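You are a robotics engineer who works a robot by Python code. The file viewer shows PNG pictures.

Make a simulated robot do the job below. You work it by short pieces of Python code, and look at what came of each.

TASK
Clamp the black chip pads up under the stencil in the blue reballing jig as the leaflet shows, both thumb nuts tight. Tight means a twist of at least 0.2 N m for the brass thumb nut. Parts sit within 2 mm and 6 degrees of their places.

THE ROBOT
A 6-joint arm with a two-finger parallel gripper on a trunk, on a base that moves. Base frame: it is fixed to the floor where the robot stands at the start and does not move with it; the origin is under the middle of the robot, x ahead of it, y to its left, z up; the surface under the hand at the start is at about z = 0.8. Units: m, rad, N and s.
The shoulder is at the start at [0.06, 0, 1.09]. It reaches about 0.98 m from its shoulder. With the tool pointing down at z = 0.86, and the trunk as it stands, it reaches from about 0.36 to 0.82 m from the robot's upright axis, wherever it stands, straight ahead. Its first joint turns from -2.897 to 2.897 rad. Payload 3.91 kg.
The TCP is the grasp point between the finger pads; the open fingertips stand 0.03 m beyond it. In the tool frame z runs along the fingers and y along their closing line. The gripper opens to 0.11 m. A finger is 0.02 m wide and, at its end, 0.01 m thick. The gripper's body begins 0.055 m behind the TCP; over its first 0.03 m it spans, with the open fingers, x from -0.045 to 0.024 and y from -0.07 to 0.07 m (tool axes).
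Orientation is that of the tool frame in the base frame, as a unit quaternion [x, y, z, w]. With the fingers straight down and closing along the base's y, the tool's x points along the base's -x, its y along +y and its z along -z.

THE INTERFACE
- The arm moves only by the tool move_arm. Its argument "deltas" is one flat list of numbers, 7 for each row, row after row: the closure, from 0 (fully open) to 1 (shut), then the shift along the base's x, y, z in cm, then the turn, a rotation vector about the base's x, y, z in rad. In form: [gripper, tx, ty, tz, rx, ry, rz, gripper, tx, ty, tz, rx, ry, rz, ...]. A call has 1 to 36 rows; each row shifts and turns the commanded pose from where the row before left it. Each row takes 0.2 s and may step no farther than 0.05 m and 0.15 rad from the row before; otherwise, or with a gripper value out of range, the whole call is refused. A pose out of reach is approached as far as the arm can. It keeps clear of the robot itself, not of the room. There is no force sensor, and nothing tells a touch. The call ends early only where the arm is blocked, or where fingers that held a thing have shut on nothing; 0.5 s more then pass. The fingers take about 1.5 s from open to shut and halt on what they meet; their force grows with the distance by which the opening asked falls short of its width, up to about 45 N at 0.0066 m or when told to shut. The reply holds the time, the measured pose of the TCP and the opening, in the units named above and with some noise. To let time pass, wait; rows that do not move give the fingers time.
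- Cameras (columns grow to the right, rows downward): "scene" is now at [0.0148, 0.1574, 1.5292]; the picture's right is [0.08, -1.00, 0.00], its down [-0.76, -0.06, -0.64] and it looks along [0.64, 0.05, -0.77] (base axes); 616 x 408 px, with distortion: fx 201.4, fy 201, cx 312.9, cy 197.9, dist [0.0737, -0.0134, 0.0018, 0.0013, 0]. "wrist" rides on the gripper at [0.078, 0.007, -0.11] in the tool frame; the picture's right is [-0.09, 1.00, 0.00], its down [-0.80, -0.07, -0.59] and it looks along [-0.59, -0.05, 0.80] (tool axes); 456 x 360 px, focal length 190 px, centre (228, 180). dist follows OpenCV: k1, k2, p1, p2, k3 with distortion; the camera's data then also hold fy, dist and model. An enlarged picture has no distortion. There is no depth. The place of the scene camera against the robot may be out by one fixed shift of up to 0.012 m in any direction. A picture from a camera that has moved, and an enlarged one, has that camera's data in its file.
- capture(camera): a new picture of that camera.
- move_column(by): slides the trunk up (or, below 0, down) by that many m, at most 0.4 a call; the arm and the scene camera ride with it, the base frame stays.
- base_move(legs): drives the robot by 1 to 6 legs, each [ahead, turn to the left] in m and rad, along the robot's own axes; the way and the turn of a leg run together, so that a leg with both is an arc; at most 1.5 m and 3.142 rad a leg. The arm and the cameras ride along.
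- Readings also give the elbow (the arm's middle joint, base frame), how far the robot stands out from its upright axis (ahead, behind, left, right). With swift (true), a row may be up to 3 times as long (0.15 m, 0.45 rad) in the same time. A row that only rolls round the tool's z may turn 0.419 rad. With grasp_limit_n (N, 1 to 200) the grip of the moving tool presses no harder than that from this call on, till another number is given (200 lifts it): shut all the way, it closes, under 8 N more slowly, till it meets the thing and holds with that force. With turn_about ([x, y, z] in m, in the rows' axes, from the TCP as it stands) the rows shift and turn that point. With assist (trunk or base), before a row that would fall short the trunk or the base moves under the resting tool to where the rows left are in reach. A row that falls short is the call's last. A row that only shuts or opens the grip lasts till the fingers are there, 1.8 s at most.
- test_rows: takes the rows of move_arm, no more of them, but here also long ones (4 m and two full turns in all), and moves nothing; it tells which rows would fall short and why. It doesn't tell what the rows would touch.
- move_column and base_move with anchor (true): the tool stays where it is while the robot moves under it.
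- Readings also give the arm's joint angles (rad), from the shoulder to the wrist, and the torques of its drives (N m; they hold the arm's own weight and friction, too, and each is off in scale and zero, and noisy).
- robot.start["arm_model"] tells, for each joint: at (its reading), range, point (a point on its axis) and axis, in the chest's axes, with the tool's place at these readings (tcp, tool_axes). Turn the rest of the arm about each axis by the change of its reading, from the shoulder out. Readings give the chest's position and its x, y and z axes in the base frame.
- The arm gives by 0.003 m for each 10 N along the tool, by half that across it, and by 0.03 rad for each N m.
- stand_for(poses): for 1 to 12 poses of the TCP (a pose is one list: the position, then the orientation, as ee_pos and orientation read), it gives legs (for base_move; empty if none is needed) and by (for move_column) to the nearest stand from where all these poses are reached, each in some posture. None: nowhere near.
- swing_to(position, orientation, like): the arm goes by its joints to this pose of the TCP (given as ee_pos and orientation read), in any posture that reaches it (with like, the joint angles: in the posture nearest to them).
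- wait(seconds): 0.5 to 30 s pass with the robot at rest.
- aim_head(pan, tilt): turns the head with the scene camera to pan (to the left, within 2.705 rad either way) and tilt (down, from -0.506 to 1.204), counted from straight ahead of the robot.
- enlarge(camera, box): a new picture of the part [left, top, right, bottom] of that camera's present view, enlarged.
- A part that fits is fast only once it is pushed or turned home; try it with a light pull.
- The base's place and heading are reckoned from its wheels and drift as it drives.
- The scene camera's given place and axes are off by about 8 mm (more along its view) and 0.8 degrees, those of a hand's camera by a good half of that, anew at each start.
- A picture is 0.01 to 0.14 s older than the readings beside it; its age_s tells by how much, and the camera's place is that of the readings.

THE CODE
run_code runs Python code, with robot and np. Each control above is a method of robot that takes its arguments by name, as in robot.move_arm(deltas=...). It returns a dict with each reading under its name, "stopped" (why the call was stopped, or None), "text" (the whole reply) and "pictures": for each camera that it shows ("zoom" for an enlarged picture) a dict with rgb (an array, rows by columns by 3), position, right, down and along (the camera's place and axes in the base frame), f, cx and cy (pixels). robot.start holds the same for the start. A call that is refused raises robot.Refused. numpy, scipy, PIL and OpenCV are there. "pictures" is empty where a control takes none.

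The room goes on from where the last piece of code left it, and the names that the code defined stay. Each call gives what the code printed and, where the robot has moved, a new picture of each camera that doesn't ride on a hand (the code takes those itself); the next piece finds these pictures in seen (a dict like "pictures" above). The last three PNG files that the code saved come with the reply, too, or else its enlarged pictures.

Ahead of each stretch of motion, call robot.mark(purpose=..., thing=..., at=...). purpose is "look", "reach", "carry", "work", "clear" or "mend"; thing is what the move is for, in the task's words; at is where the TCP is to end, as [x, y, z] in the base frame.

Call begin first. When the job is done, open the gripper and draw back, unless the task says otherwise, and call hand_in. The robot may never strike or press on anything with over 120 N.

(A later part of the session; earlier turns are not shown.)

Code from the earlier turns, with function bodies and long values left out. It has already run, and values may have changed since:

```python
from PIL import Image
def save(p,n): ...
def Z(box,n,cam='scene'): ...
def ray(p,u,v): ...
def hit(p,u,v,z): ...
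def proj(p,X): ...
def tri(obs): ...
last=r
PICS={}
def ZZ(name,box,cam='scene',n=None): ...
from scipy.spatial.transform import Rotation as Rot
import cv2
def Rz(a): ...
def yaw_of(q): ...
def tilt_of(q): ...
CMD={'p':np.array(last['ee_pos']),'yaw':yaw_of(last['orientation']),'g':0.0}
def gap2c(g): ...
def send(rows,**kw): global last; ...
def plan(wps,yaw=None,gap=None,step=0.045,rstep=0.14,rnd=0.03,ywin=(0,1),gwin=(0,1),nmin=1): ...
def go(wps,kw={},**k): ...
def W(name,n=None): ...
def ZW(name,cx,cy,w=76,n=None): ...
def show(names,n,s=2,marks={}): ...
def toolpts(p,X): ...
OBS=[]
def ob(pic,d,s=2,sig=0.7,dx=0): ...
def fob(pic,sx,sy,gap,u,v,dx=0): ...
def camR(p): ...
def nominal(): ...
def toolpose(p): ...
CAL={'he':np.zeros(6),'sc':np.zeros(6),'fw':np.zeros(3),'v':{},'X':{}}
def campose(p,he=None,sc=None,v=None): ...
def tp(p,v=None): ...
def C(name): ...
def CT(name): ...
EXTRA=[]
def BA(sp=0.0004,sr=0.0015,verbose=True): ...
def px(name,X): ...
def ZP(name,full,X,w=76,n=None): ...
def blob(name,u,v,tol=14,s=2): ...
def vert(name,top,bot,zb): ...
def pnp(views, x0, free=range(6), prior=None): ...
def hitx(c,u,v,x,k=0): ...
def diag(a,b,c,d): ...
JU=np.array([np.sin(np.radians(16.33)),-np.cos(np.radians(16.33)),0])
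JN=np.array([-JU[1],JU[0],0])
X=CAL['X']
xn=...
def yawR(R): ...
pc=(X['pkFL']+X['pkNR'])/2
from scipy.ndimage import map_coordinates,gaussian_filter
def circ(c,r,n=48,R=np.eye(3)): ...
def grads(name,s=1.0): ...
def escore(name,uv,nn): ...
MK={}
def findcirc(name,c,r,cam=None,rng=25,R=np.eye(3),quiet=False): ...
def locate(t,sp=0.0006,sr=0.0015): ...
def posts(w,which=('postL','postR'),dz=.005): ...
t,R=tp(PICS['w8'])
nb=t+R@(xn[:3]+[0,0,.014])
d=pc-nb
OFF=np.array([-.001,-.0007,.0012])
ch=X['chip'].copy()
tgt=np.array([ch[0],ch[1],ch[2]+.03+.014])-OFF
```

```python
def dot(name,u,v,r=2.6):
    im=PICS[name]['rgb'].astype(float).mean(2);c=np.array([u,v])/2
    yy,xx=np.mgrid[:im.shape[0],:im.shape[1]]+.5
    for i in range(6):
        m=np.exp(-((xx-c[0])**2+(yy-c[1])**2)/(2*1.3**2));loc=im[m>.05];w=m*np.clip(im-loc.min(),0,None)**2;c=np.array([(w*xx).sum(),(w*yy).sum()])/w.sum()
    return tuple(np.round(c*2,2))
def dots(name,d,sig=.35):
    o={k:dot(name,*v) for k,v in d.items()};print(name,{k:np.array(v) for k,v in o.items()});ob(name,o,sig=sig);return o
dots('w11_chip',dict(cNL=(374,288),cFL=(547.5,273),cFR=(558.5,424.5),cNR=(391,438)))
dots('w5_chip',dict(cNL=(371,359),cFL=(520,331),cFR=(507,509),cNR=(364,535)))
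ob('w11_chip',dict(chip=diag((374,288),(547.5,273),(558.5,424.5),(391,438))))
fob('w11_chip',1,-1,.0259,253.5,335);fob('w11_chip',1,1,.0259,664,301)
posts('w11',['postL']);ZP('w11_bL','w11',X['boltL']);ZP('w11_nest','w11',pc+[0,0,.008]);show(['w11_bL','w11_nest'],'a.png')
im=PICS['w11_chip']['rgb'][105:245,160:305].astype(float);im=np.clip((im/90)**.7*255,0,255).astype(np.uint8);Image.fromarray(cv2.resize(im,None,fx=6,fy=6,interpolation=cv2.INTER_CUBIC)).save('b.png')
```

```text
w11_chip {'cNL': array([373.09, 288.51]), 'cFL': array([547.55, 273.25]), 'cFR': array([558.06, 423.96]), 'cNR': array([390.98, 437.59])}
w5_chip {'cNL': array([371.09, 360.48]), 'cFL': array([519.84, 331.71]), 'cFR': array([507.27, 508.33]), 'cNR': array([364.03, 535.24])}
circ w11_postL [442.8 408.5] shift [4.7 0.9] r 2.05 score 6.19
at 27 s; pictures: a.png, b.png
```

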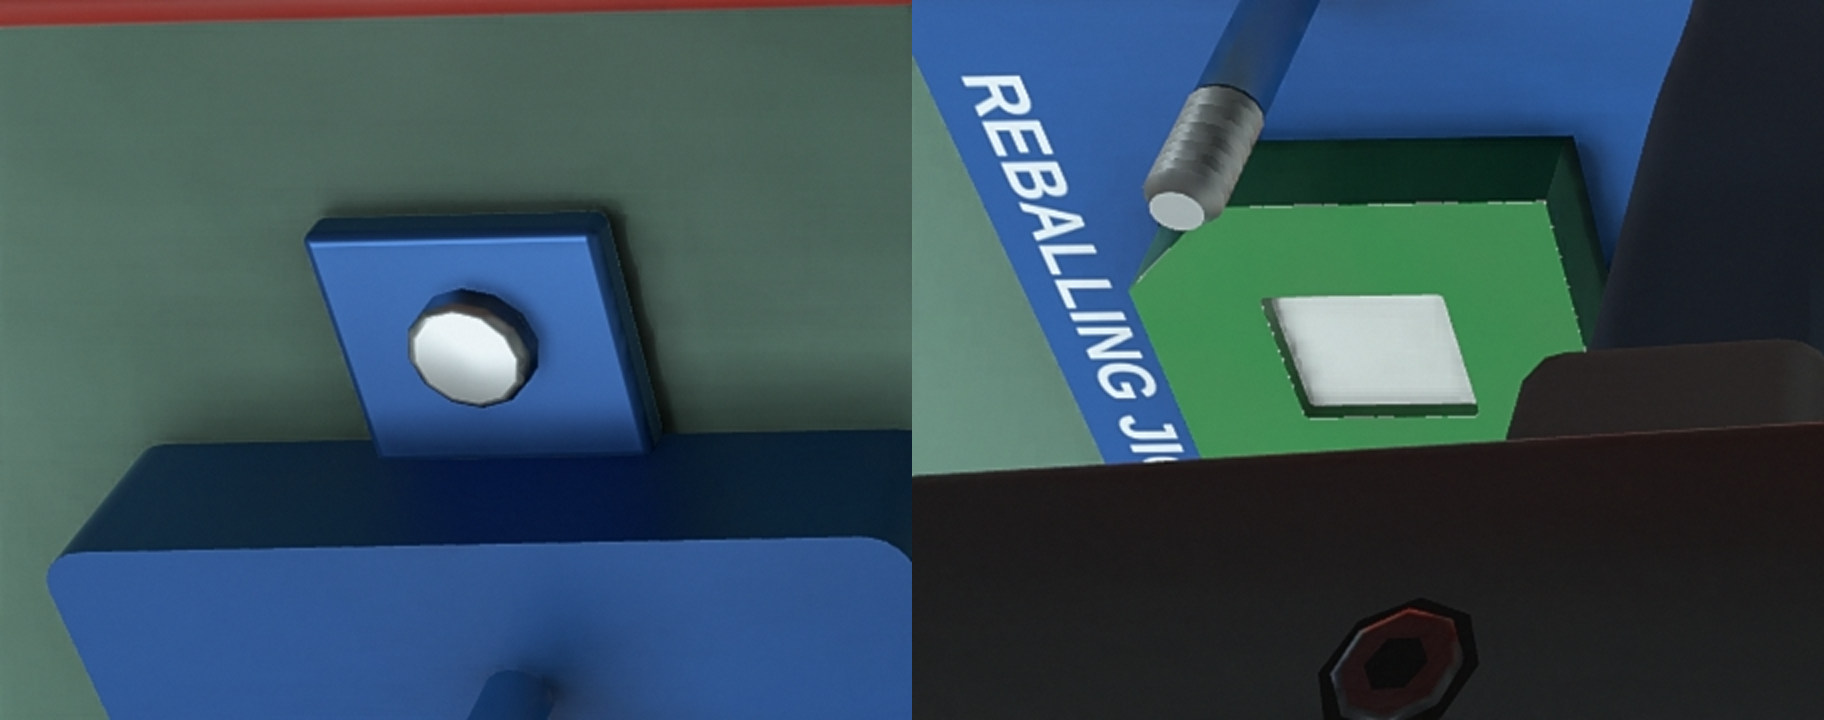

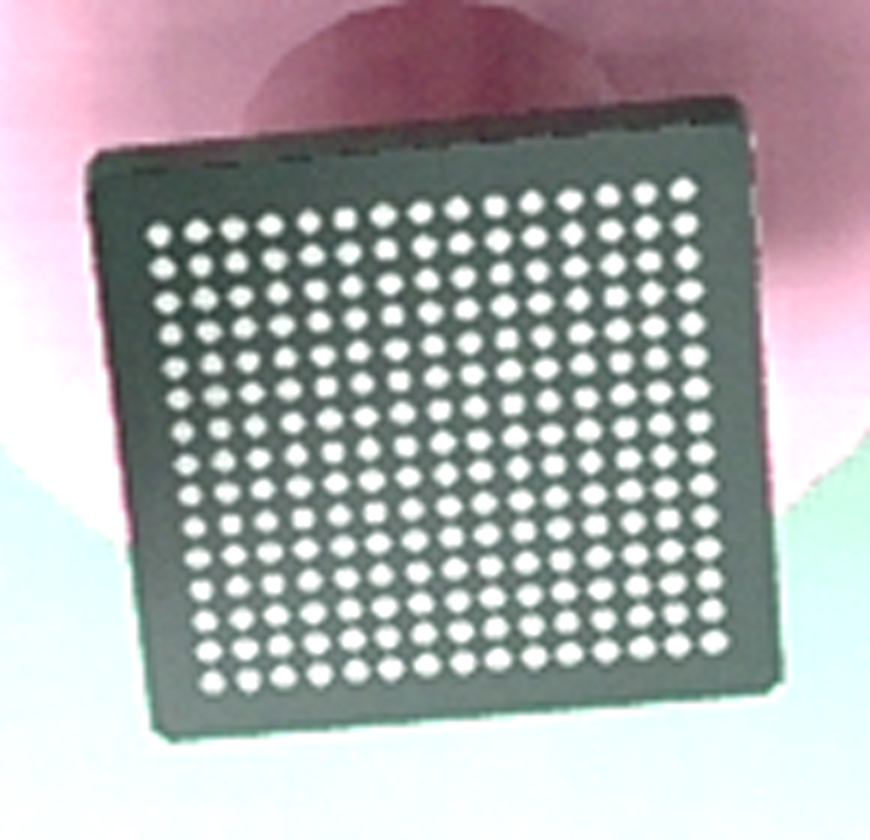

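```python
ob('w11_bL',dict(boltL=(469,356.5)),sig=1)
ob('w11_nest',dict(nB=(1129,292),nD=(1546,202),qB=(1262,298),qC=(1442,294),qD=(1479,415),qA=(1305,417),pkFL=(1574,136)),dx=912)
OBS[:]=[o for o in OBS if not(o[0]=='w8_green' and o[1]=='pkC1')]
BA(sp=.0008,sr=.0015);X=CAL['X']
c=C('w11_chip');zc=np.mean([X[k][2] for k in('cNL','cFL','cFR','cNR')])
g=np.array([hit(c,160+u/6,105+v/6,zc) for u,v in [(159,234),(683,189),(714,641),(212,682),(85,176),(749,120),(787,691),(155,744)]])
print([(np.linalg.norm(g[(i+1)%4+j]-g[i+j]).round(5),np.degrees(np.arctan2(*(g[(i+1)%4+j]-g[i+j])[1::-1])).round(2)) for j in(0,4) for i in range(4)],g[:4].mean(0),g[4:].mean(0))
print(vert('w11_chip',(320+400/3,210+149/3),(320+400/3,210+123.5/3),zc-.0015))
t,R=tp(PICS['w11']);tip=t+R@[0,0,.03];print(tip,(g[:4].mean(0)-tip)*1e3,R[:,2],yawR(R))
def errs():
    for k,p in PICS.items():
        if '_' not in k and p['t'] in CAL['v']:
            t,R=tp(p);print(k,p['cmd'],round(np.degrees(p['yaw']),1),'tip err',np.round((t+R@[0,0,.03]-p['cmd']+[0,0,.03])*1e3,2),R[:2,2],round((yawR(R)-np.degrees(p['yaw'])+180)%360-180,2))
errs()
```

```text
cost 42.5 n 191 he [ 4.05 -3.53  5.97  4.12 -6.06  1.22] sd [0.32 0.25 0.55 1.68 1.5  0.91] 
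sc [ 6.2  1.3  0.3 -3.9 -1.8  3. ] fw [-0.32  0.63 -0.03]
 view 5.2 [-0.1  -0.75 -0.67 -0.29  0.82  1.25]
 view 7.3 [ 0.35 -0.39  0.41 -0.17 -0.34 -0.45]
 view 9.1 [-0.56  0.32  0.    0.19  0.27 -0.37]
 view 10.7 [ 0.76  0.23  0.25  0.11 -0.13 -0.19]
 view 12.8 [ 0.15  0.3   0.08  0.05 -0.02 -0.03]
 view 16.8 [ 0.69  0.13 -0.13 -0.16 -0.37  1.01]
 view 20.1 [ 0.4   0.24 -0.02 -0.18 -0.22 -0.25]
 view 21.1 [-0.65 -0.79 -0.49 -0.28 -0.28  0.09]
 view 21.8 [-0.58  0.87  0.62  0.28  0.29 -0.4 ]
 view 23.6 [-0.18 -0.09 -0.07 -0.47 -0.    0.27]
 view 26.9 [-0.31 -0.12  0.01 -0.17 -0.16 -0.31]
  boltL [ 0.5291 -0.0298  0.8053] [0.4 0.3 0.7]
  boltR [ 0.5675 -0.1601  0.8053] [0.5 0.5 0.8]
  cFL [0.6061 0.0125 0.8164] [0.4 0.4 0.7]
  cFR [0.6105 0.0007 0.8164] [0.4 0.4 0.7]
  cNL [0.5943 0.0081 0.8163] [0.4 0.3 0.7]
  cNR [ 0.5987 -0.0037  0.8163] [0.4 0.3 0.7]
  chip [0.6024 0.0044 0.8163] [0.4 0.4 0.7]
  gA [0.6304 0.4697 0.8128] [0.5 0.5 1. ]
  gB [0.6578 0.4792 0.8127] [0.6 0.5 1.1]
  gC [0.6713 0.4728 0.8128] [0.6 0.5 1.1]
  gD [0.6807 0.4448 0.8127] [0.6 0.5 1.1]
  gE [0.6428 0.4321 0.8127] [0.5 0.4 1.1]
  nB [ 0.526  -0.0914  0.8231] [0.4 0.4 0.7]
  nD [ 0.5614 -0.0701  0.8229] [0.4 0.4 0.7]
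  nut1 [0.7386 0.4936 0.8122] [0.7 0.5 1.2]
  nut2 [0.6003 0.6283 0.8122] [0.7 0.9 1.2]
  pkC1 [ 0.5325 -0.0782  0.8149] [0.4 0.4 0.7]
  pkC2 [ 0.5257 -0.0906  0.8151] [0.4 0.4 0.7]
  pkFL [ 0.5621 -0.0695  0.815 ] [0.4 0.4 0.7]
  pkFR [ 0.5737 -0.1087  0.815 ] [0.4 0.4 0.7]
  pkNR [ 0.5344 -0.1202  0.8151] [0.4 0.4 0.7]
  postL [ 0.537  -0.0565  0.8429] [0.4 0.3 0.7]
  postR [ 0.5596 -0.1332  0.8429] [0.4 0.4 0.7]
  qA [ 0.5421 -0.1052  0.823 ] [0.4 0.4 0.7]
  qB [ 0.5376 -0.0893  0.8228] [0.4 0.4 0.7]
  qC [ 0.5535 -0.0846  0.8228] [0.4 0.4 0.7]
  qD [ 0.5582 -0.1006  0.823 ] [0.4 0.4 0.7]
  sc [0.6216 0.539  0.8004] [0.5 0.5 1.1]
  scr [0.655  0.3985 0.8307] [0.5 0.6 1.1]
  sh1 [0.661  0.5331 0.8003] [0.5 0.5 1.1]
  sh2 [0.5821 0.5449 0.8003] [0.5 0.5 1.1]
  sp1 [ 0.6385 -0.1659  0.8077] [0.7 0.5 0.9]
  sp2 [ 0.5591 -0.2133  0.8078] [0.5 0.7 0.9]
{'w0_left': 0.8, 'w0_fR': 1.0, 'w1_green': 0.8, 'w1_sten': 0.1, 's_left': 2.6, 'w0_jig': 2.0, 's_jig': 2.0, 'w2_sten': 0.1, 'w2_fL': 0.1, 'w2_sh2': 0.1, 'w3_nut': 0.1, 'w4_nut': 0.0, 'w5_jig': 0.3, 'w5_chip': 0.1, 's_jig2': 1.1, 'w5_bolt': 0.4, 'w6_green': 0.8, 'w6_pL': 0.3, 'w6_pR': 0.4, 'w6_sp1': 0.2, 'w6_sp2': 0.1, 'w6_chip': 0.2, 'w7_postL': 0.2, 'w7_postR': 0.2, 'w7_green': 0.3, 'w8_postL': 0.2, 'w8_green': 0.5, 'w10_bL': 0.1, 'w10_bR': 0.3, 'w10_sp2': 0.3, 'w10_green': 0.7, 'w11_chip': 0.1, 'w11_postL': 0.4, 'w11_bL': 0.5, 'w11_nest': 0.4, 'fingers': 1.1}
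[(np.float64(0.01262), np.float64(20.38)), (np.float64(0.01263), np.float64(-69.67)), (np.float64(0.01263), np.float64(-159.62)), (np.float64(0.01263), np.float64(110.27)), (np.float64(0.01589), np.float64(20.24)), (np.float64(0.01594), np.float64(-69.43)), (np.float64(0.016), np.float64(-159.44)), (np.float64(0.01603), np.float64(110.19))] [0.6024 0.0044 0.8163] [0.6025 0.0045 0.8163]
(array([-0.    , -0.    ,  0.0013]), array([0.5994, 0.0118, 0.8148]))
[0.6021 0.0052 0.8297] [  0.3544  -0.8138 -13.386 ] [-0.003  -0.0027 -1.    ] -70.03521868428155
w0 [0.5008 0.2938 1.1425] 0.1 tip err [-0.4   0.16  0.59] [-0.     -0.0002] 0.03
w1 [0.625 0.43  1.02 ] -45.0 tip err [ 0.36 -0.81 -0.27] [-0.0005 -0.0045] -0.03
w2 [0.655 0.458 0.88 ] -71.4 tip err [-0.7   0.86 -0.42] [-0.0035 -0.0029] 0.01
w2b [0.655 0.458 0.88 ] -71.4 tip err [-0.69  0.77 -0.32] [-0.0036 -0.0029] 0.02
w3 [0.7253 0.4139 0.86  ] -60.0 tip err [-0.68  0.52  0.77] [-0.0038 -0.0034] 0.1
w4 [0.7277 0.413  0.8364] -59.6 tip err [-0.97 -0.38  0.51] [ 0.0017 -0.0039] -0.28
w5 [ 0.5478 -0.0925  0.965 ] -73.6 tip err [ 0.12 -0.65  1.06] [-0.0036 -0.0021] 0.3
w6 [ 0.5482 -0.0937  0.865 ] 16.3 tip err [-1.08  0.28  0.84] [-0.0014 -0.0016] 0.23
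w7 [ 0.5501 -0.095   0.8545] 16.2 tip err [-0.34 -0.49  1.31] [ 0.0006 -0.002 ] 0.27
w8 [ 0.5493 -0.0943  0.8529] 16.2 tip err [-0.39 -0.44  0.83] [ 0.0004 -0.0022] 0.23
w10 [ 0.5494 -0.0943  0.8456] 16.2 tip err [-0.52 -0.53  0.75] [-0.0003 -0.001 ] 0.24
w11 [0.6029 0.0049 0.8592] -70.0 tip err [-0.87  0.35  0.49] [-0.003  -0.0027] -0.04
at 27 s; pictures: none, as the robot has not moved
```

```python
CM=np.array([[1,-1,0],[1,1,0],[-1,1,0],[-1,-1,0]])*.0063
def chipfit(name,x0,free=(0,1,2,5)):
    # fit whole pad grid in the tool frame
    c=CT(name);gg=(np.stack(np.meshgrid(np.arange(15),np.arange(15)),-1).reshape(-1,2)-7)*.0009;M=np.c_[gg,np.zeros(225)]
    im=PICS[name]['rgb'].astype(float).mean(2);im=gaussian_filter(im,.8)-gaussian_filter(im,2.5)
    x=np.array(x0,float)
    def uv(x): return proj(c,M@Rot.from_rotvec(x[3:]).as_matrix().T+x[:3])
    def sc(U): return np.clip(map_coordinates(im,[U[...,1].ravel()-.5,U[...,0].ravel()-.5],order=1),-25,25).reshape(U.shape[:-1]).mean(-1)
    best=(-1,None)
    g=np.arange(-22,23,1.);D=np.stack(np.meshgrid(g,g),-1).reshape(-1,2)
    for a in np.radians([-2,-1,0,1,2]):
        y=x.copy();y[5]+=a;U=uv(y);s=sc(U[None]+D[:,None])
        if s.max()>best[0]: best=(s.max(),U+D[s.argmax()],y)
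    U=best[1].copy();yy,xx=np.mgrid[-3:4,-3:4]
    for it in range(4):
        w=np.clip(map_coordinates(im,[(U[:,1,None,None]+yy-.5).ravel(),(U[:,0,None,None]+xx-.5).ravel()],order=1).reshape(-1,7,7),0,None)*np.exp(-(xx**2+yy**2)/8)+1e-6
        U+=np.c_[(w*xx).sum((1,2)),(w*yy).sum((1,2))]/w.sum((1,2))[:,None]
    print('grid score',round(best[0],1));return pnp([(c,M,U*2)],best[2],free)
chipfit('w11_chip',[0,0,.043,0,0,0])
robot.mark(purpose='reach',thing='black chip',at=list(CMD['p']+[.0003,-.0008,-.0146]))
r=go([CMD['p']+[.0003,-.0008,-.0146]],yaw=-69.6,gap=.022,step=.008)
W('w12');ZW('w12_chip',234,165,76,'a.png');xc=chipfit('w12_chip',[0,0,.0286,0,0,0])
def ZS(name,Xp,w=30,n=None):
    p=seen['scene'];Y=camR(p).T@(np.array(Xp)-p['position']-CAL['sc'][:3]);x,y=Y[:2]/Y[2];r2=x*x+y*y;k=1+.0737*r2-.0134*r2*r2
    u,v=p['cx']+p['f']*x*k,p['cy']+p['fy']*y*k;return ZZ(name,[u-w/2,v-w/3,u+w/2,v+w/3],n=n)
ZS('s12',X['chip'],22,'b.png')
```

```text
grid score 25.0
pnp mm [-0.8   0.12 43.21] deg [ 0.    0.   -0.34] maxres 0.26
t 27.9 stop None cmd [0.6032 0.0041 0.8446] -69.6 err mm [-1.4  0.4  0.9] dyaw -0.04 tilt [-0.0056 -0.001 ] gap 0.0217 
   q [0.188, 0.637, 0.0, 2.175, -0.005, 0.333, 1.03] tau [-0.56, -18.06, -0.57, -3.67, -0.05, 0.01, 0.2] chest z 1.0897
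cam in tool (read) [ 0.0783  0.0075 -0.1081] [-0.5921 -0.0495  0.8044] [-0.0852  0.9963 -0.0014] (cmd) [ 0.079  0.007 -0.109] [-0.5912 -0.0544  0.8047] [-0.0859  0.9963  0.0042]
grid score 24.9
pnp mm [ 0.37 -0.2  28.82] deg [0.   0.   0.18] maxres 0.3
at 28 s; pictures: scene, a.png, b.png
```

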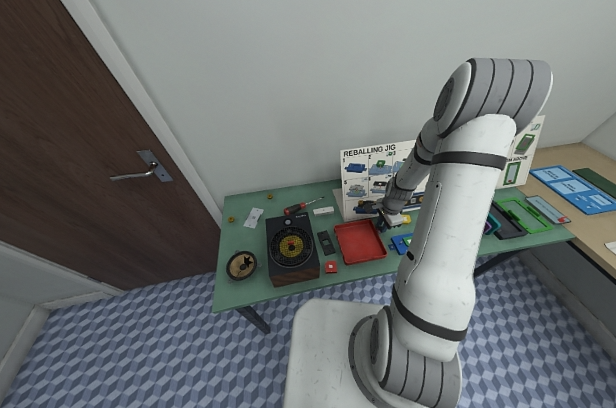

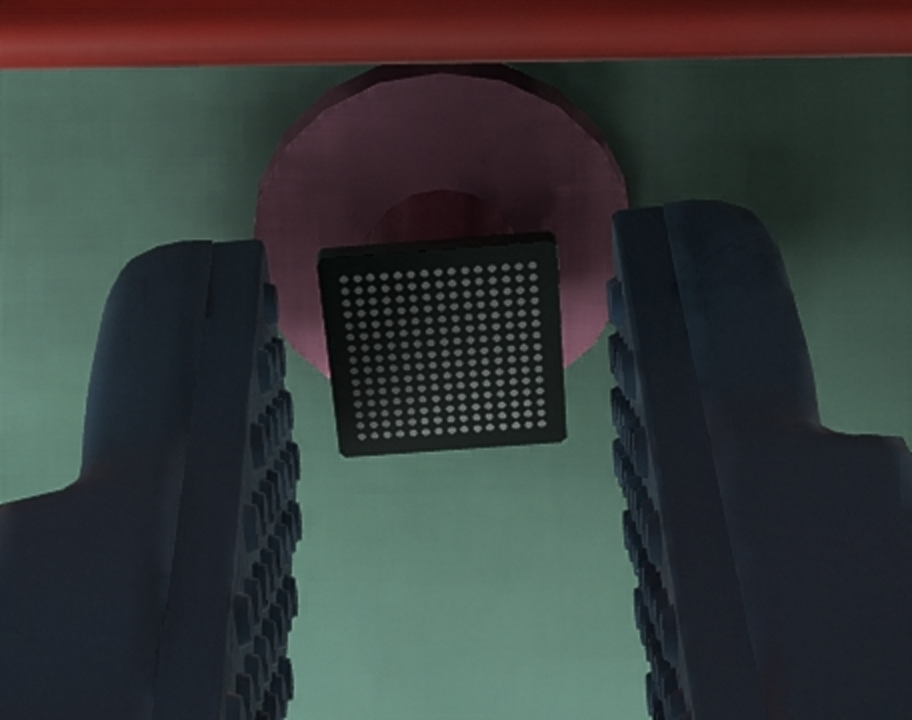

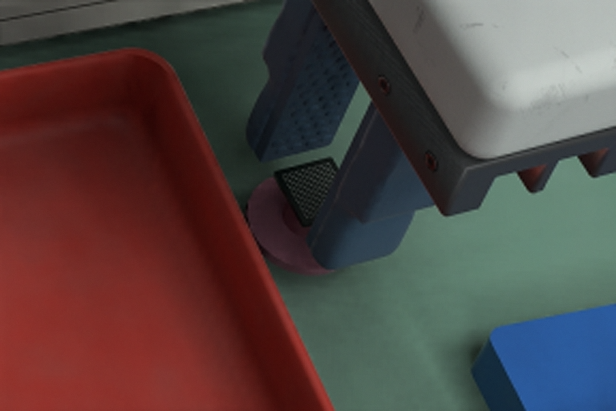

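```python
r=send([[CMD['g'],0,0,-.03,0,0,0],[1,0,0,0,0,0,0]],grasp_limit_n=6)
W('w13');ZW('w13_chip',234,165,76,'a.png');xc=chipfit('w13_chip',[0,0,.0286,0,0,0]);chipfit('w13_chip',xc,range(6))
```

```text
t 28.8 stop None cmd [0.6032 0.0041 0.8443] -69.6 err mm [-1.  -1.2  0.5] dyaw 0.12 tilt [-0.0056 -0.001 ] gap 0.0155 
   q [0.188, 0.637, 0.0, 2.178, -0.005, 0.332, 1.03] tau [-0.33, -17.38, -0.79, -3.84, 0.08, 0.12, 0.17] chest z 1.0897
cam in tool (read) [ 0.079   0.0065 -0.1106] [-0.5917 -0.0511  0.8045] [-0.0882  0.9961 -0.0015] (cmd) [ 0.0782  0.0056 -0.1111] [-0.591  -0.0543  0.8048] [-0.0861  0.9963  0.0041]
grid score 23.3
pnp mm [ 0.03 -0.01 28.58] deg [0.   0.   0.08] maxres 0.29
grid score 23.4
pnp mm [-0.   -0.01 28.63] deg [-0.14 -0.09  0.04] maxres 0.26
at 29 s; pictures: scene, a.png
```

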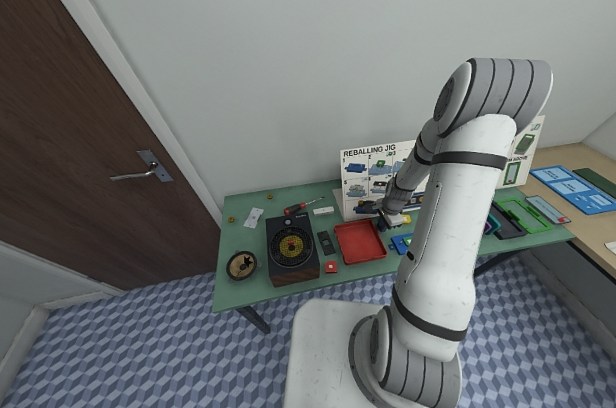

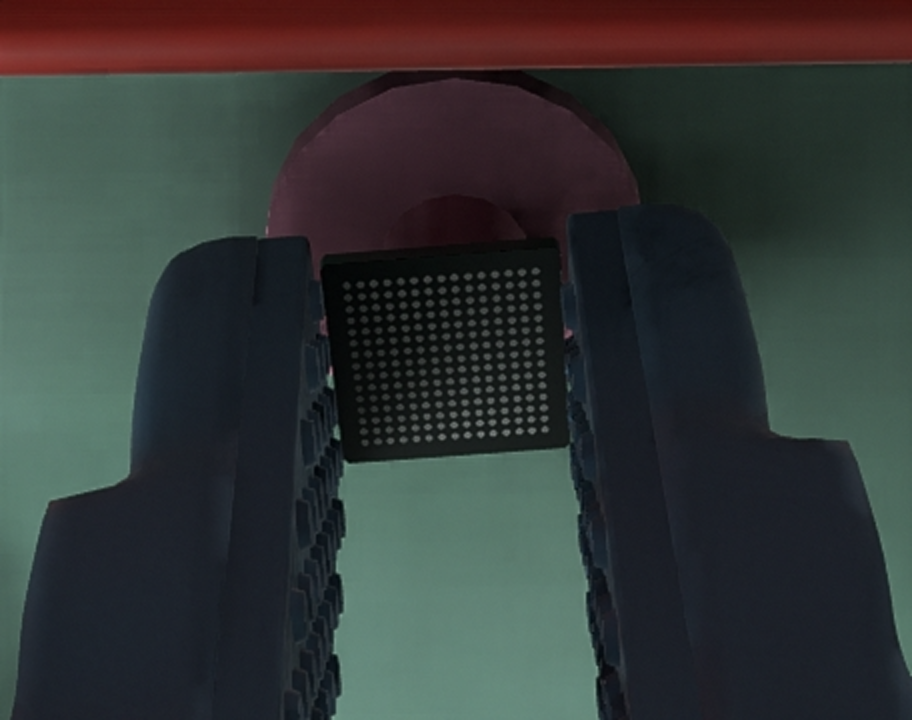

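```python
QC=np.mean([X[k] for k in('qA','qB','qC','qD')],0);print(QC)
OFF=np.array([-.0005,-.0004,.0008])
tgt=QC+[0,0,.035]-OFF
robot.mark(purpose='carry',thing='black chip',at=list(QC+[0,0,.03]))
r=go([CMD['p']+[0,0,.043],[tgt[0],tgt[1],.887],tgt],yaw=-73.65,rnd=.018,step=.022,ywin=(.2,.8))
W('w14','c.png');ZW('w14_chip',234,156,76,'a.png');xc=chipfit('w14_chip',[0,0,.0286,0,0,0]);chipfit('w14_chip',xc,range(6))
posts('w14');show(['w14_postL','w14_postR'],'b.png',marks=MK)
```

```text
[ 0.5479 -0.0949  0.8229]
t 31.2 stop None cmd [ 0.5484 -0.0945  0.8571] -73.65 err mm [ 0.5 -1.   0.5] dyaw 0.16 tilt [ 0.002 -0.004] gap 0.0155 
   q [0.459, 0.579, 0.0, 2.248, -0.002, 0.311, 0.827] tau [-0.48, -17.2, -0.48, -3.41, -0.05, -0.02, 0.19] chest z 1.0897
cam in tool (read) [ 0.0788  0.0052 -0.1106] [-0.5916 -0.0496  0.8047] [-0.085   0.9964 -0.001 ] (cmd) [ 0.0782  0.0052 -0.1108] [-0.5953 -0.0473  0.8021] [-0.0822  0.9967 -0.0022]
grid score 24.9
pnp mm [ 0.02 -0.   28.58] deg [0.   0.   0.08] maxres 0.26
grid score 24.9
pnp mm [-0.01 -0.01 28.63] deg [-0.15 -0.09  0.04] maxres 0.24
circ w14_postL [438.3 408.5] shift [-9.2  8. ] r 2.0 score 3.98
circ w14_postR [446.  419.2] shift [-6.5  5.8] r 1.99 score 3.63
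at 31 s; pictures: scene, c.png, a.png, b.png
```

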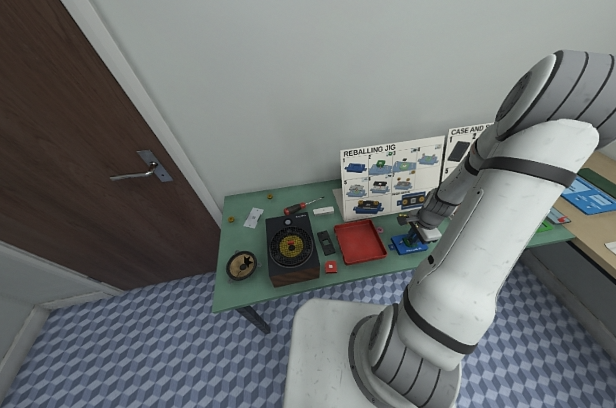

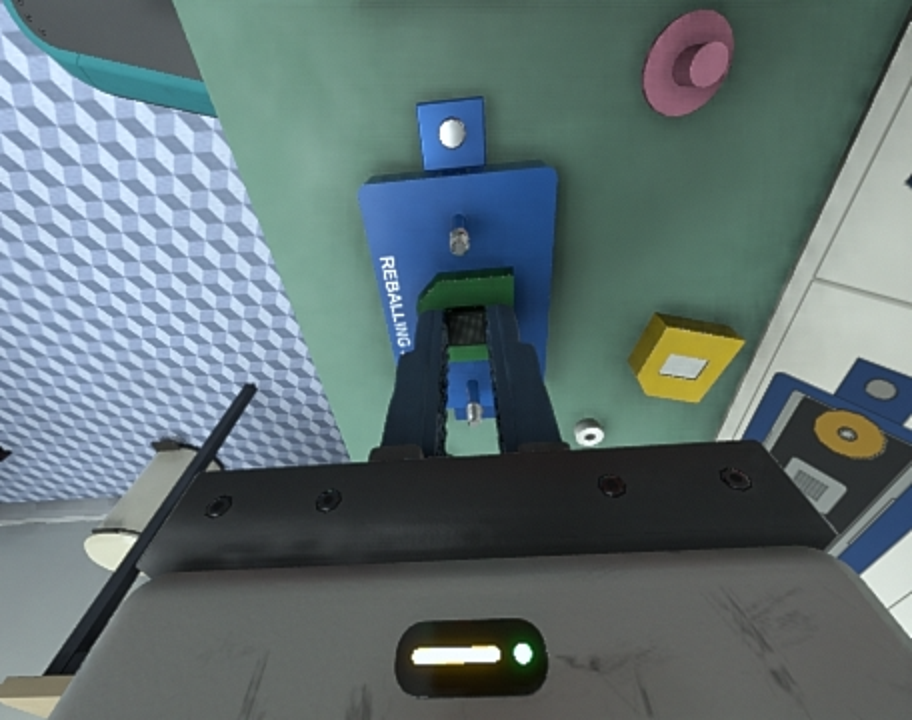

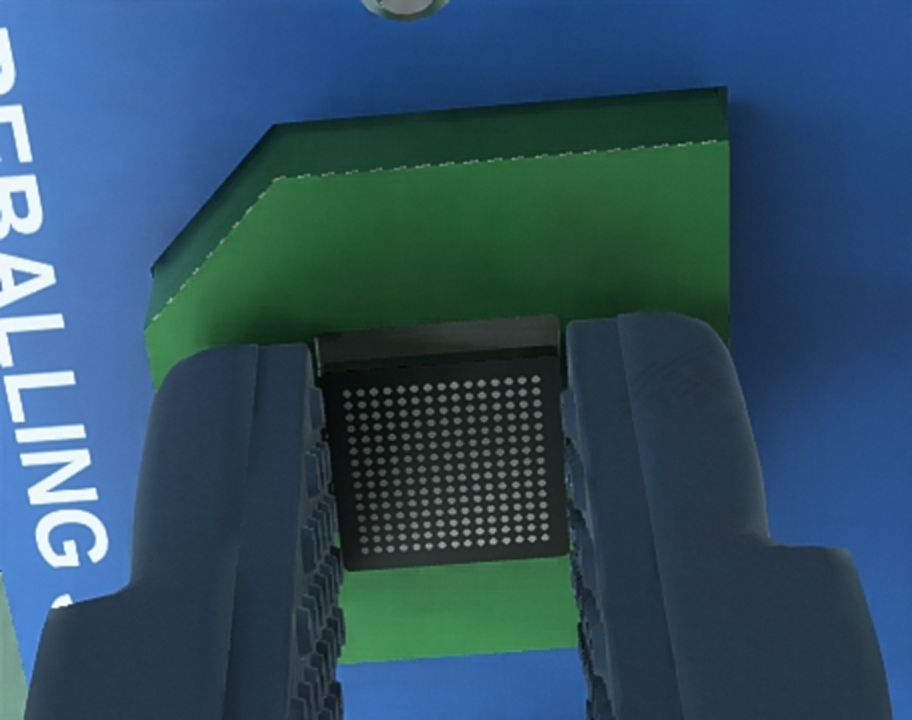

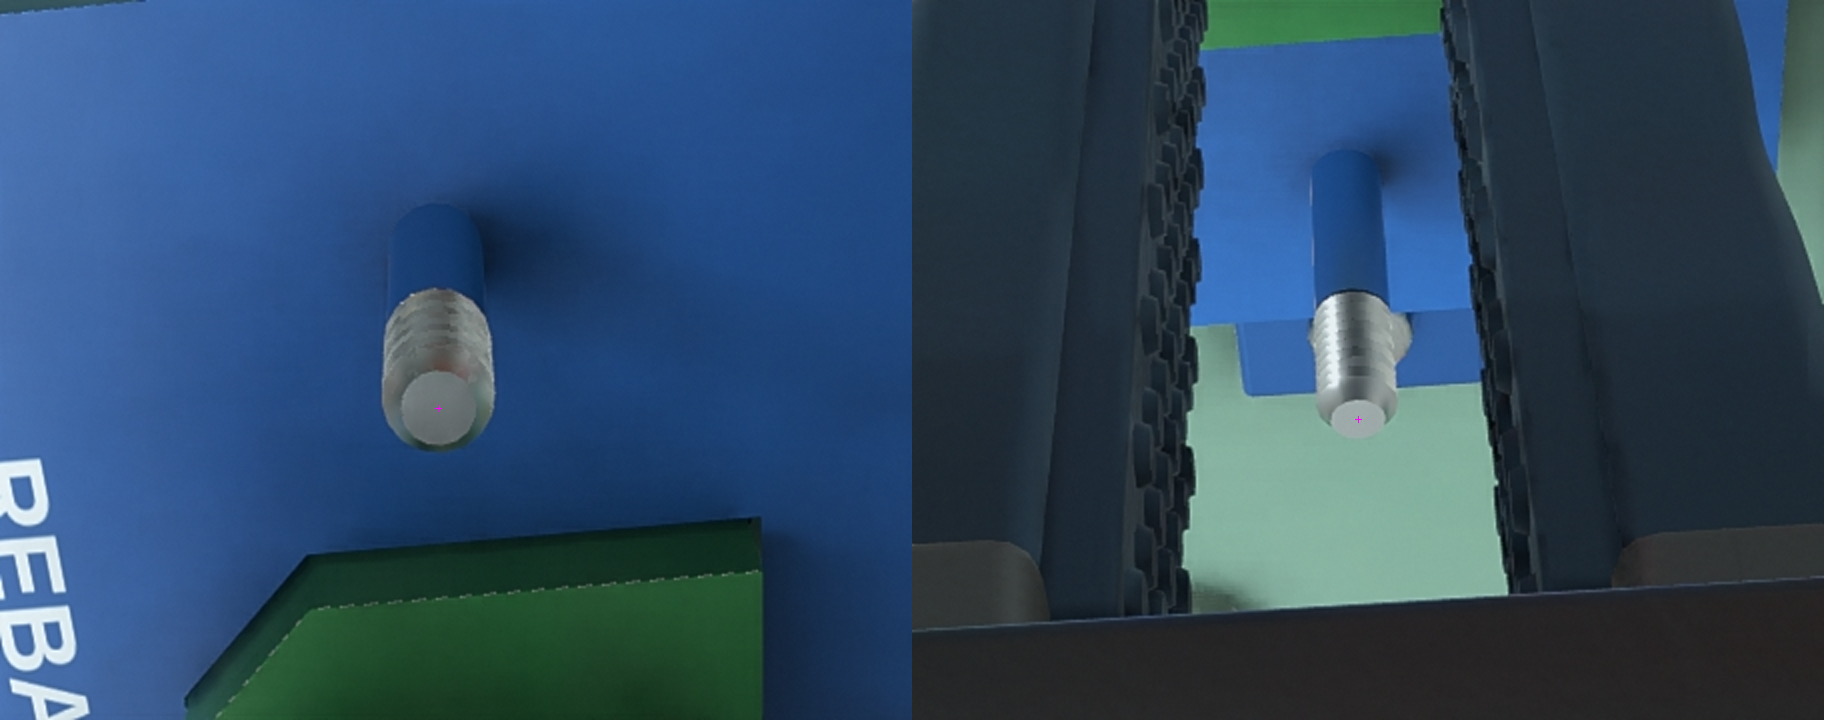

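```python
ob('w14_chip',dict(nB=(144,330),nC=(277,179),nD=(729,141),pkFL=(727,86),pkC1=(273,125),pkC2=(150,270),qB=(314,335),qC=(558,313.5)))
ZP('w14_sp1','w14',X['sp1']);ob('w14_sp1',dict(sp1=findcirc('w14_sp1',X['sp1'],.00337)))
ZP('w14_bL','w14',X['boltL']);print(findcirc('w14_bL',X['boltL']-[0,0,.0005],.0049))
EXTRA.append(lambda X:[(X['nB'][2]-X[k][2])/.0001 for k in('nC','nD','qA','qB','qC','qD')]+[(np.linalg.norm(X['postL']-X['postR'])-.08)/.00005])
BA(sp=.0008,verbose=False);X=CAL['X'];QC=np.mean([X[k] for k in('qA','qB','qC','qD')],0)
g=np.array([hit(C('w10_green'),u/2,v/2,QC[2]) for u,v in [(147.5,254.5),(554,221),(698,335),(697,648.5),(223.5,681.5)]]);print(QC,(g[0]+g[3])/2,[(np.linalg.norm(b-a).round(5),np.degrees(np.arctan2(*(b-a)[1::-1])).round(2)) for a,b in [(g[4],g[3]),(g[0],g[1]),(g[4],g[0]),(g[3],g[2])]])
t,R=tp(PICS['w14']);d=QC-(t+R@(xc[:3]+[0,0,.0014]));print(d*1e3,R[:,2],yawR(R));show(['w14_sp1','w14_bL'],'a.png',marks=MK)
```

```text
circ w14_sp1 [450.7 364.4] shift [-2.9  2.5] r 3.34 score 7.46
circ w14_bL [437.5 374.7] shift [-9.1  7.6] r 4.84 score 4.94
(np.float64(437.536764579265), np.float64(374.69182571944026))
cost 48.1 n 219 he [ 4.11 -3.55  5.85  4.26 -5.94  1.48] sd [0.29 0.22 0.54 1.49 1.28 0.87] 
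sc [ 5.9  1.2  0.6 -3.8 -1.9  2.9] fw [-0.31  0.66 -0.02]
[ 0.5477 -0.095   0.823 ] [ 0.5478 -0.095   0.823 ] [(np.float64(0.04005), np.float64(106.44)), (np.float64(0.02957), np.float64(106.41)), (np.float64(0.04), np.float64(-163.74)), (np.float64(0.02977), np.float64(-163.53))]
[-0.0103 -0.7035 -4.8652] [ 0.0031 -0.0034 -1.    ] -73.41510677422228
at 31 s; pictures: a.png
```

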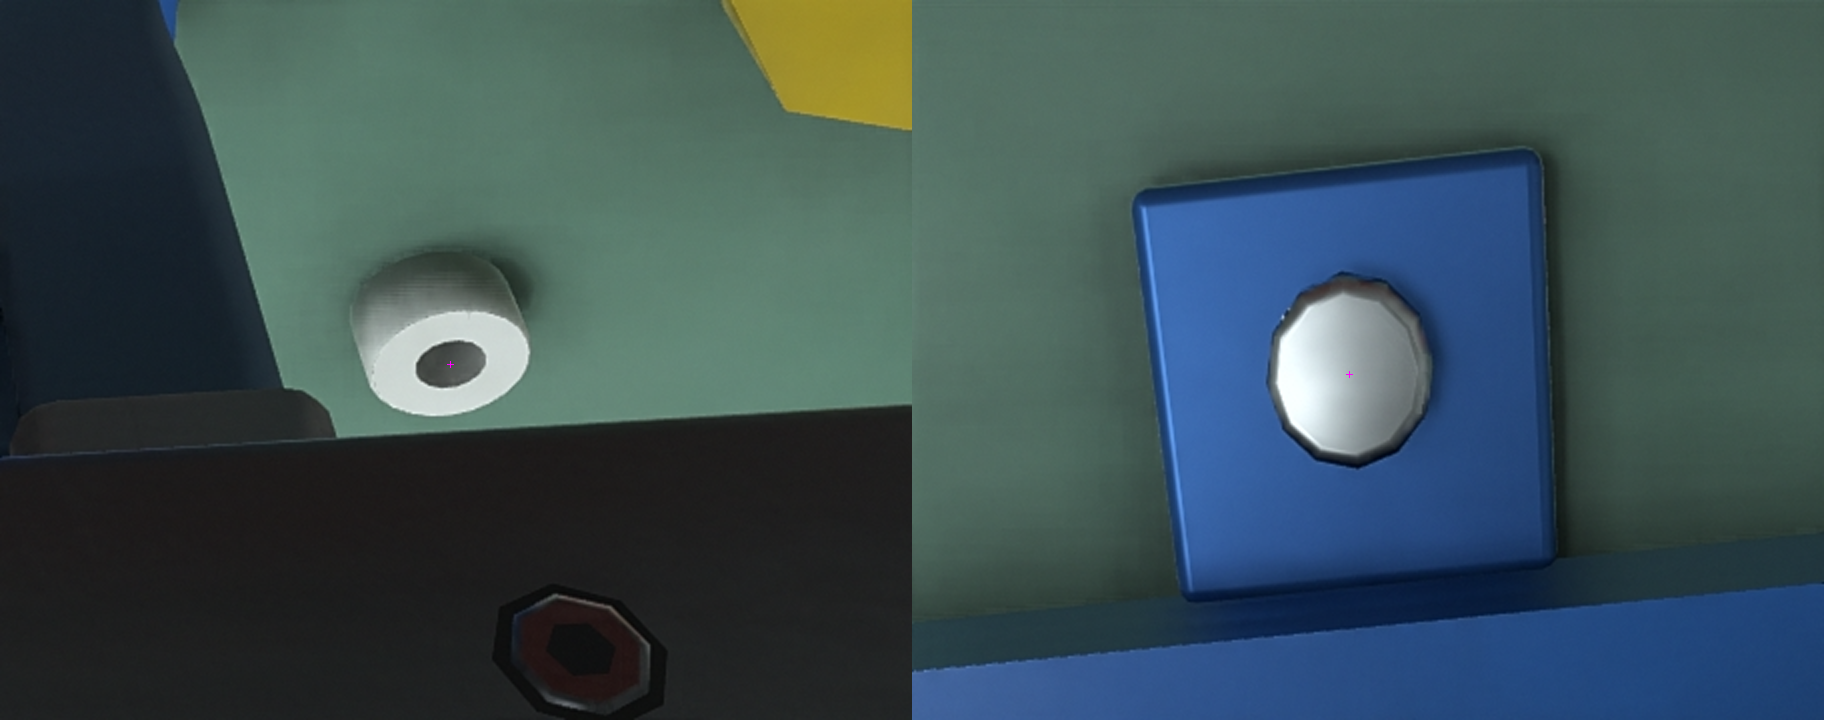

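```python
RAD=dict(postL=.002,postR=.002,sp1=.00337,sp2=.00337,bL=.00485,bR=.00485,nut1=.0033,nut2=.0033,sh1=.0034,sh2=.0034)
def marks(w,which,show_=None):
    for k in which:
        n=w+'_'+k;ZP(n,w,CAL['X'][k]);ob(n,{k:findcirc(n,CAL['X'][k],RAD[k])},sig=.4)
    locate(PICS[w]['t'],sp=.001)
    if show_: show([w+'_'+k for k in which],show_,s=2 if len(which)<3 else 1,marks=MK)
    return tp(PICS[w])
for k,b,L in [('bL','boltL',['w5_bolt','w6_pL','w7_postL','w10_bL','w11_bL','w14_bL']),('bR','boltR',['w6_pR','w7_postR','w10_bR'])]:
    for n in L: ob(n,{k:findcirc(n,X[b]-[0,0,.0005],.00485,rng=2)},sig=.7)
BA(sp=.0008,verbose=False);X=CAL['X'];print(X['bL'],X['bR']);QC=np.mean([X[k] for k in('qA','qB','qC','qD')],0)
r=go([CMD['p']+[0,-.0007,-.0043]],yaw=-73.85,step=.004)
W('w15');ZW('w15_chip',234,156,76,'a.png');t,R=marks('w15',['postL','postR','bL','sp1'])
d=QC-(t+R@(xc[:3]+[0,0,.0014]));print(d*1e3,R[:,2],yawR(R))
```

```text
circ w5_bolt [467.1 417.3] shift [ 0.8 -0.2] r 4.41 score 6.14
circ w6_pL [740.8 166.4] shift [1.1 2.8] r 4.53 score 5.81
circ w7_postL [738.6 122.5] shift [0.9 3.2] r 4.54 score 5.51
circ w10_bL [453.6 373.6] shift [1.  3.5] r 4.54 score 5.55
circ w11_bL [472.5 357.9] shift [1.1 1.8] r 4.6 score 5.54
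circ w14_bL [437.3 374.5] shift [-0.2  0.3] r 4.85 score 4.96
circ w6_pR [179.2 217.4] shift [-1.7  2.6] r 4.63 score 5.47
circ w7_postR [192.7 170.8] shift [-2.2  2.9] r 4.6 score 5.38
circ w10_bR [458.  370.5] shift [-2.5  2.7] r 4.62 score 5.29
cost 51.2 n 231 he [ 4.01 -3.58  5.79  5.01 -5.82  1.46] sd [0.29 0.21 0.54 1.41 1.24 0.87] 
sc [ 6.   1.3  0.8 -4.1 -1.9  2.9] fw [-0.32  0.66 -0.02]
[ 0.5291 -0.0298  0.8054] [ 0.5676 -0.1604  0.8054]
t 32.0 stop None cmd [ 0.5484 -0.0952  0.8528] -73.85 err mm [-1.5 -0.4  1.2] dyaw 0.36 tilt [ 0.0016 -0.0012] gap 0.0155 
   q [0.459, 0.59, 0.0, 2.244, -0.003, 0.304, 0.827] tau [-0.44, -17.22, -0.53, -3.42, -0.04, 0.13, 0.17] chest z 1.0897
cam in tool (read) [ 0.0792  0.0087 -0.1096] [-0.5923 -0.0509  0.8041] [-0.0863  0.9963 -0.0005] (cmd) [ 0.0794  0.0066 -0.1107] [-0.5939 -0.0462  0.8032] [-0.08    0.9968 -0.0018]
circ w15_postL [464.3 346.8] shift [ 4.2 -6.5] r 2.02 score 4.05
circ w15_postR [462.6 352.1] shift [ 3.2 -4.1] r 1.99 score 3.59
circ w15_bL [460. 345.] shift [ 1.7 -7.8] r 4.87 score 4.86
circ w15_sp1 [462.5 351.8] shift [ 3.4 -4. ] r 3.38 score 7.41
locate 4 [-0.31 -0.81 -0.03 -0.87 -2.44 -1.51] maxres 2.55
[-0.1548 -0.264  -0.7011] [ 0.0043 -0.0025 -1.    ] -73.50785988748541
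at 32 s; pictures: scene, a.png
```

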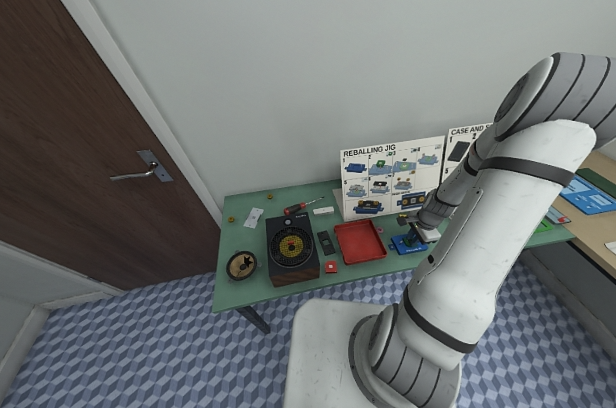

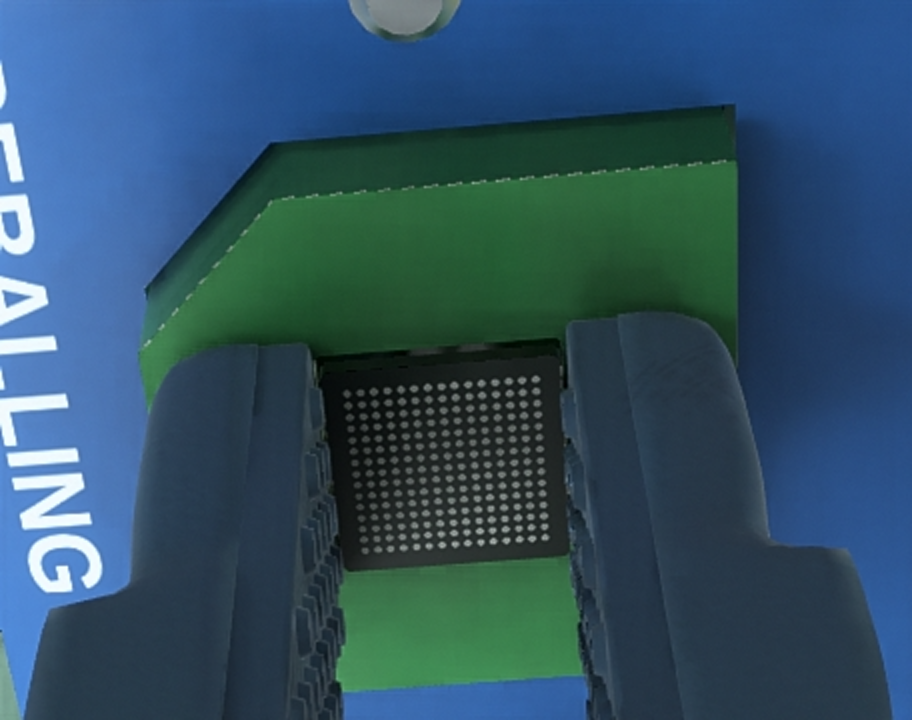

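```python
ob('w15_chip',dict(nB=(139,354),nC=(275,200),nD=(737,160),pkFL=(735,104),pkC1=(271,143),pkC2=(145,291),qB=(314,358),qC=(563,337.5)))
OBS[:]=[(o[0],o[1],o[2],o[3],1.2) if o[1] in('bL','bR') else o for o in OBS]
BA(sp=.0008,verbose=False);X=CAL['X'];QC=np.mean([X[k] for k in('qA','qB','qC','qD')],0)
xc=chipfit('w15_chip',xc)
for k in('w14','w15'):
    t,R=tp(PICS[k]);d=QC-(t+R@(xc[:3]+[0,0,.0014]));print(d*1e3,R[:,2],yawR(R))
def crop(name,box,n,s=6,gain=90):
    im=PICS[name]['rgb'][box[1]:box[3],box[0]:box[2]].astype(float);im=np.clip((im/gain)**.7*255,0,255).astype(np.uint8);Image.fromarray(cv2.resize(im,None,fx=s,fy=s,interpolation=cv2.INTER_CUBIC)).save(n)
crop('w15_chip',(145,155,300,295),'a.png')
```

```text
cost 52.8 n 255 he [ 4.03 -3.62  5.86  4.7  -5.57  1.59] sd [0.28 0.2  0.54 1.39 1.18 0.86] 
sc [ 6.   1.3  0.6 -3.9 -1.9  3. ] fw [-0.32  0.65 -0.02]
grid score 24.9
pnp mm [ 0.05 -0.01 28.53] deg [0.   0.   0.09] maxres 0.26
[ 0.0264 -0.7839 -5.006 ] [ 0.0031 -0.0031 -1.    ] -73.43864480612972
[-0.0367 -0.3873 -0.9886] [ 0.0022 -0.0023 -1.    ] -73.4631159485393
at 32 s; pictures: a.png
```

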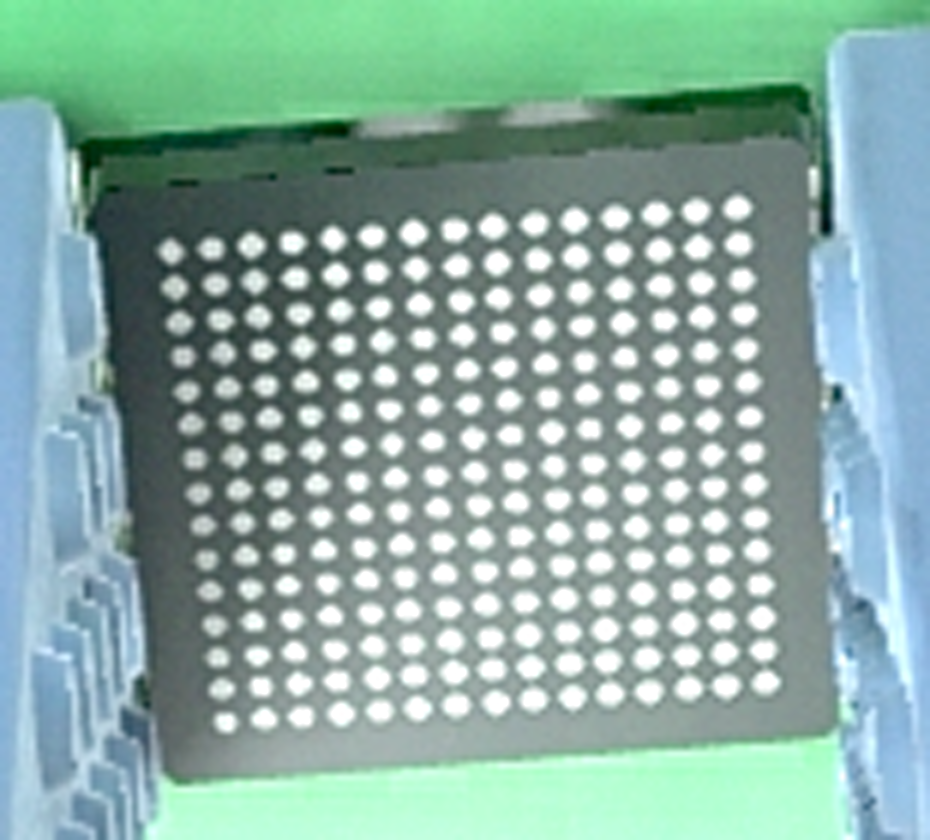

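```python
r=send([[1,0,-.035,-.04,0,0,0],[1,0,0,-.06,0,0,0]])
W('w16');ZW('w16_chip',234,156,76,'a.png');t,R=marks('w16',['postL','postR','sp1']);xc=chipfit('w16_chip',xc)
d=QC-(t+R@(xc[:3]+[0,0,.0014]));print(d*1e3,R[:,2],yawR(R));crop('w16_chip',(145,155,300,295),'b.png')
```

```text
t 32.5 stop None cmd [ 0.5484 -0.0956  0.8518] -73.85 err mm [-1.3 -0.6  1.1] dyaw 0.36 tilt [ 0.0016 -0.0012] gap 0.0155 
   q [0.463, 0.592, 0.0, 2.244, -0.002, 0.302, 0.824] tau [0.26, -15.4, -0.52, -4.2, 0.1, -0.29, 0.09] chest z 1.0897
cam in tool (read) [ 0.0786  0.0074 -0.1102] [-0.5927 -0.0515  0.8038] [-0.0876  0.9961 -0.001 ] (cmd) [ 0.0786  0.0054 -0.1112] [-0.5943 -0.0467  0.8029] [-0.0813  0.9966 -0.0023]
circ w16_postL [458.4 355.4] shift [ 1.4 -2.2] r 2.0 score 4.31
circ w16_postR [457.6 355. ] shift [ 0.6 -2.5] r 1.98 score 3.57
circ w16_sp1 [455.9 356.6] shift [-0.1 -1.8] r 3.36 score 7.48
locate 3 [-0.1  -0.11  0.39 -0.4   0.17  0.57] maxres 0.31
grid score 24.9
pnp mm [ 0.05 -0.01 28.53] deg [0.   0.   0.08] maxres 0.26
[ 0.7542  0.65   -0.8236] [ 0.0022 -0.0025 -1.    ] -73.46541879368303
at 33 s; pictures: scene, a.png, b.png
```

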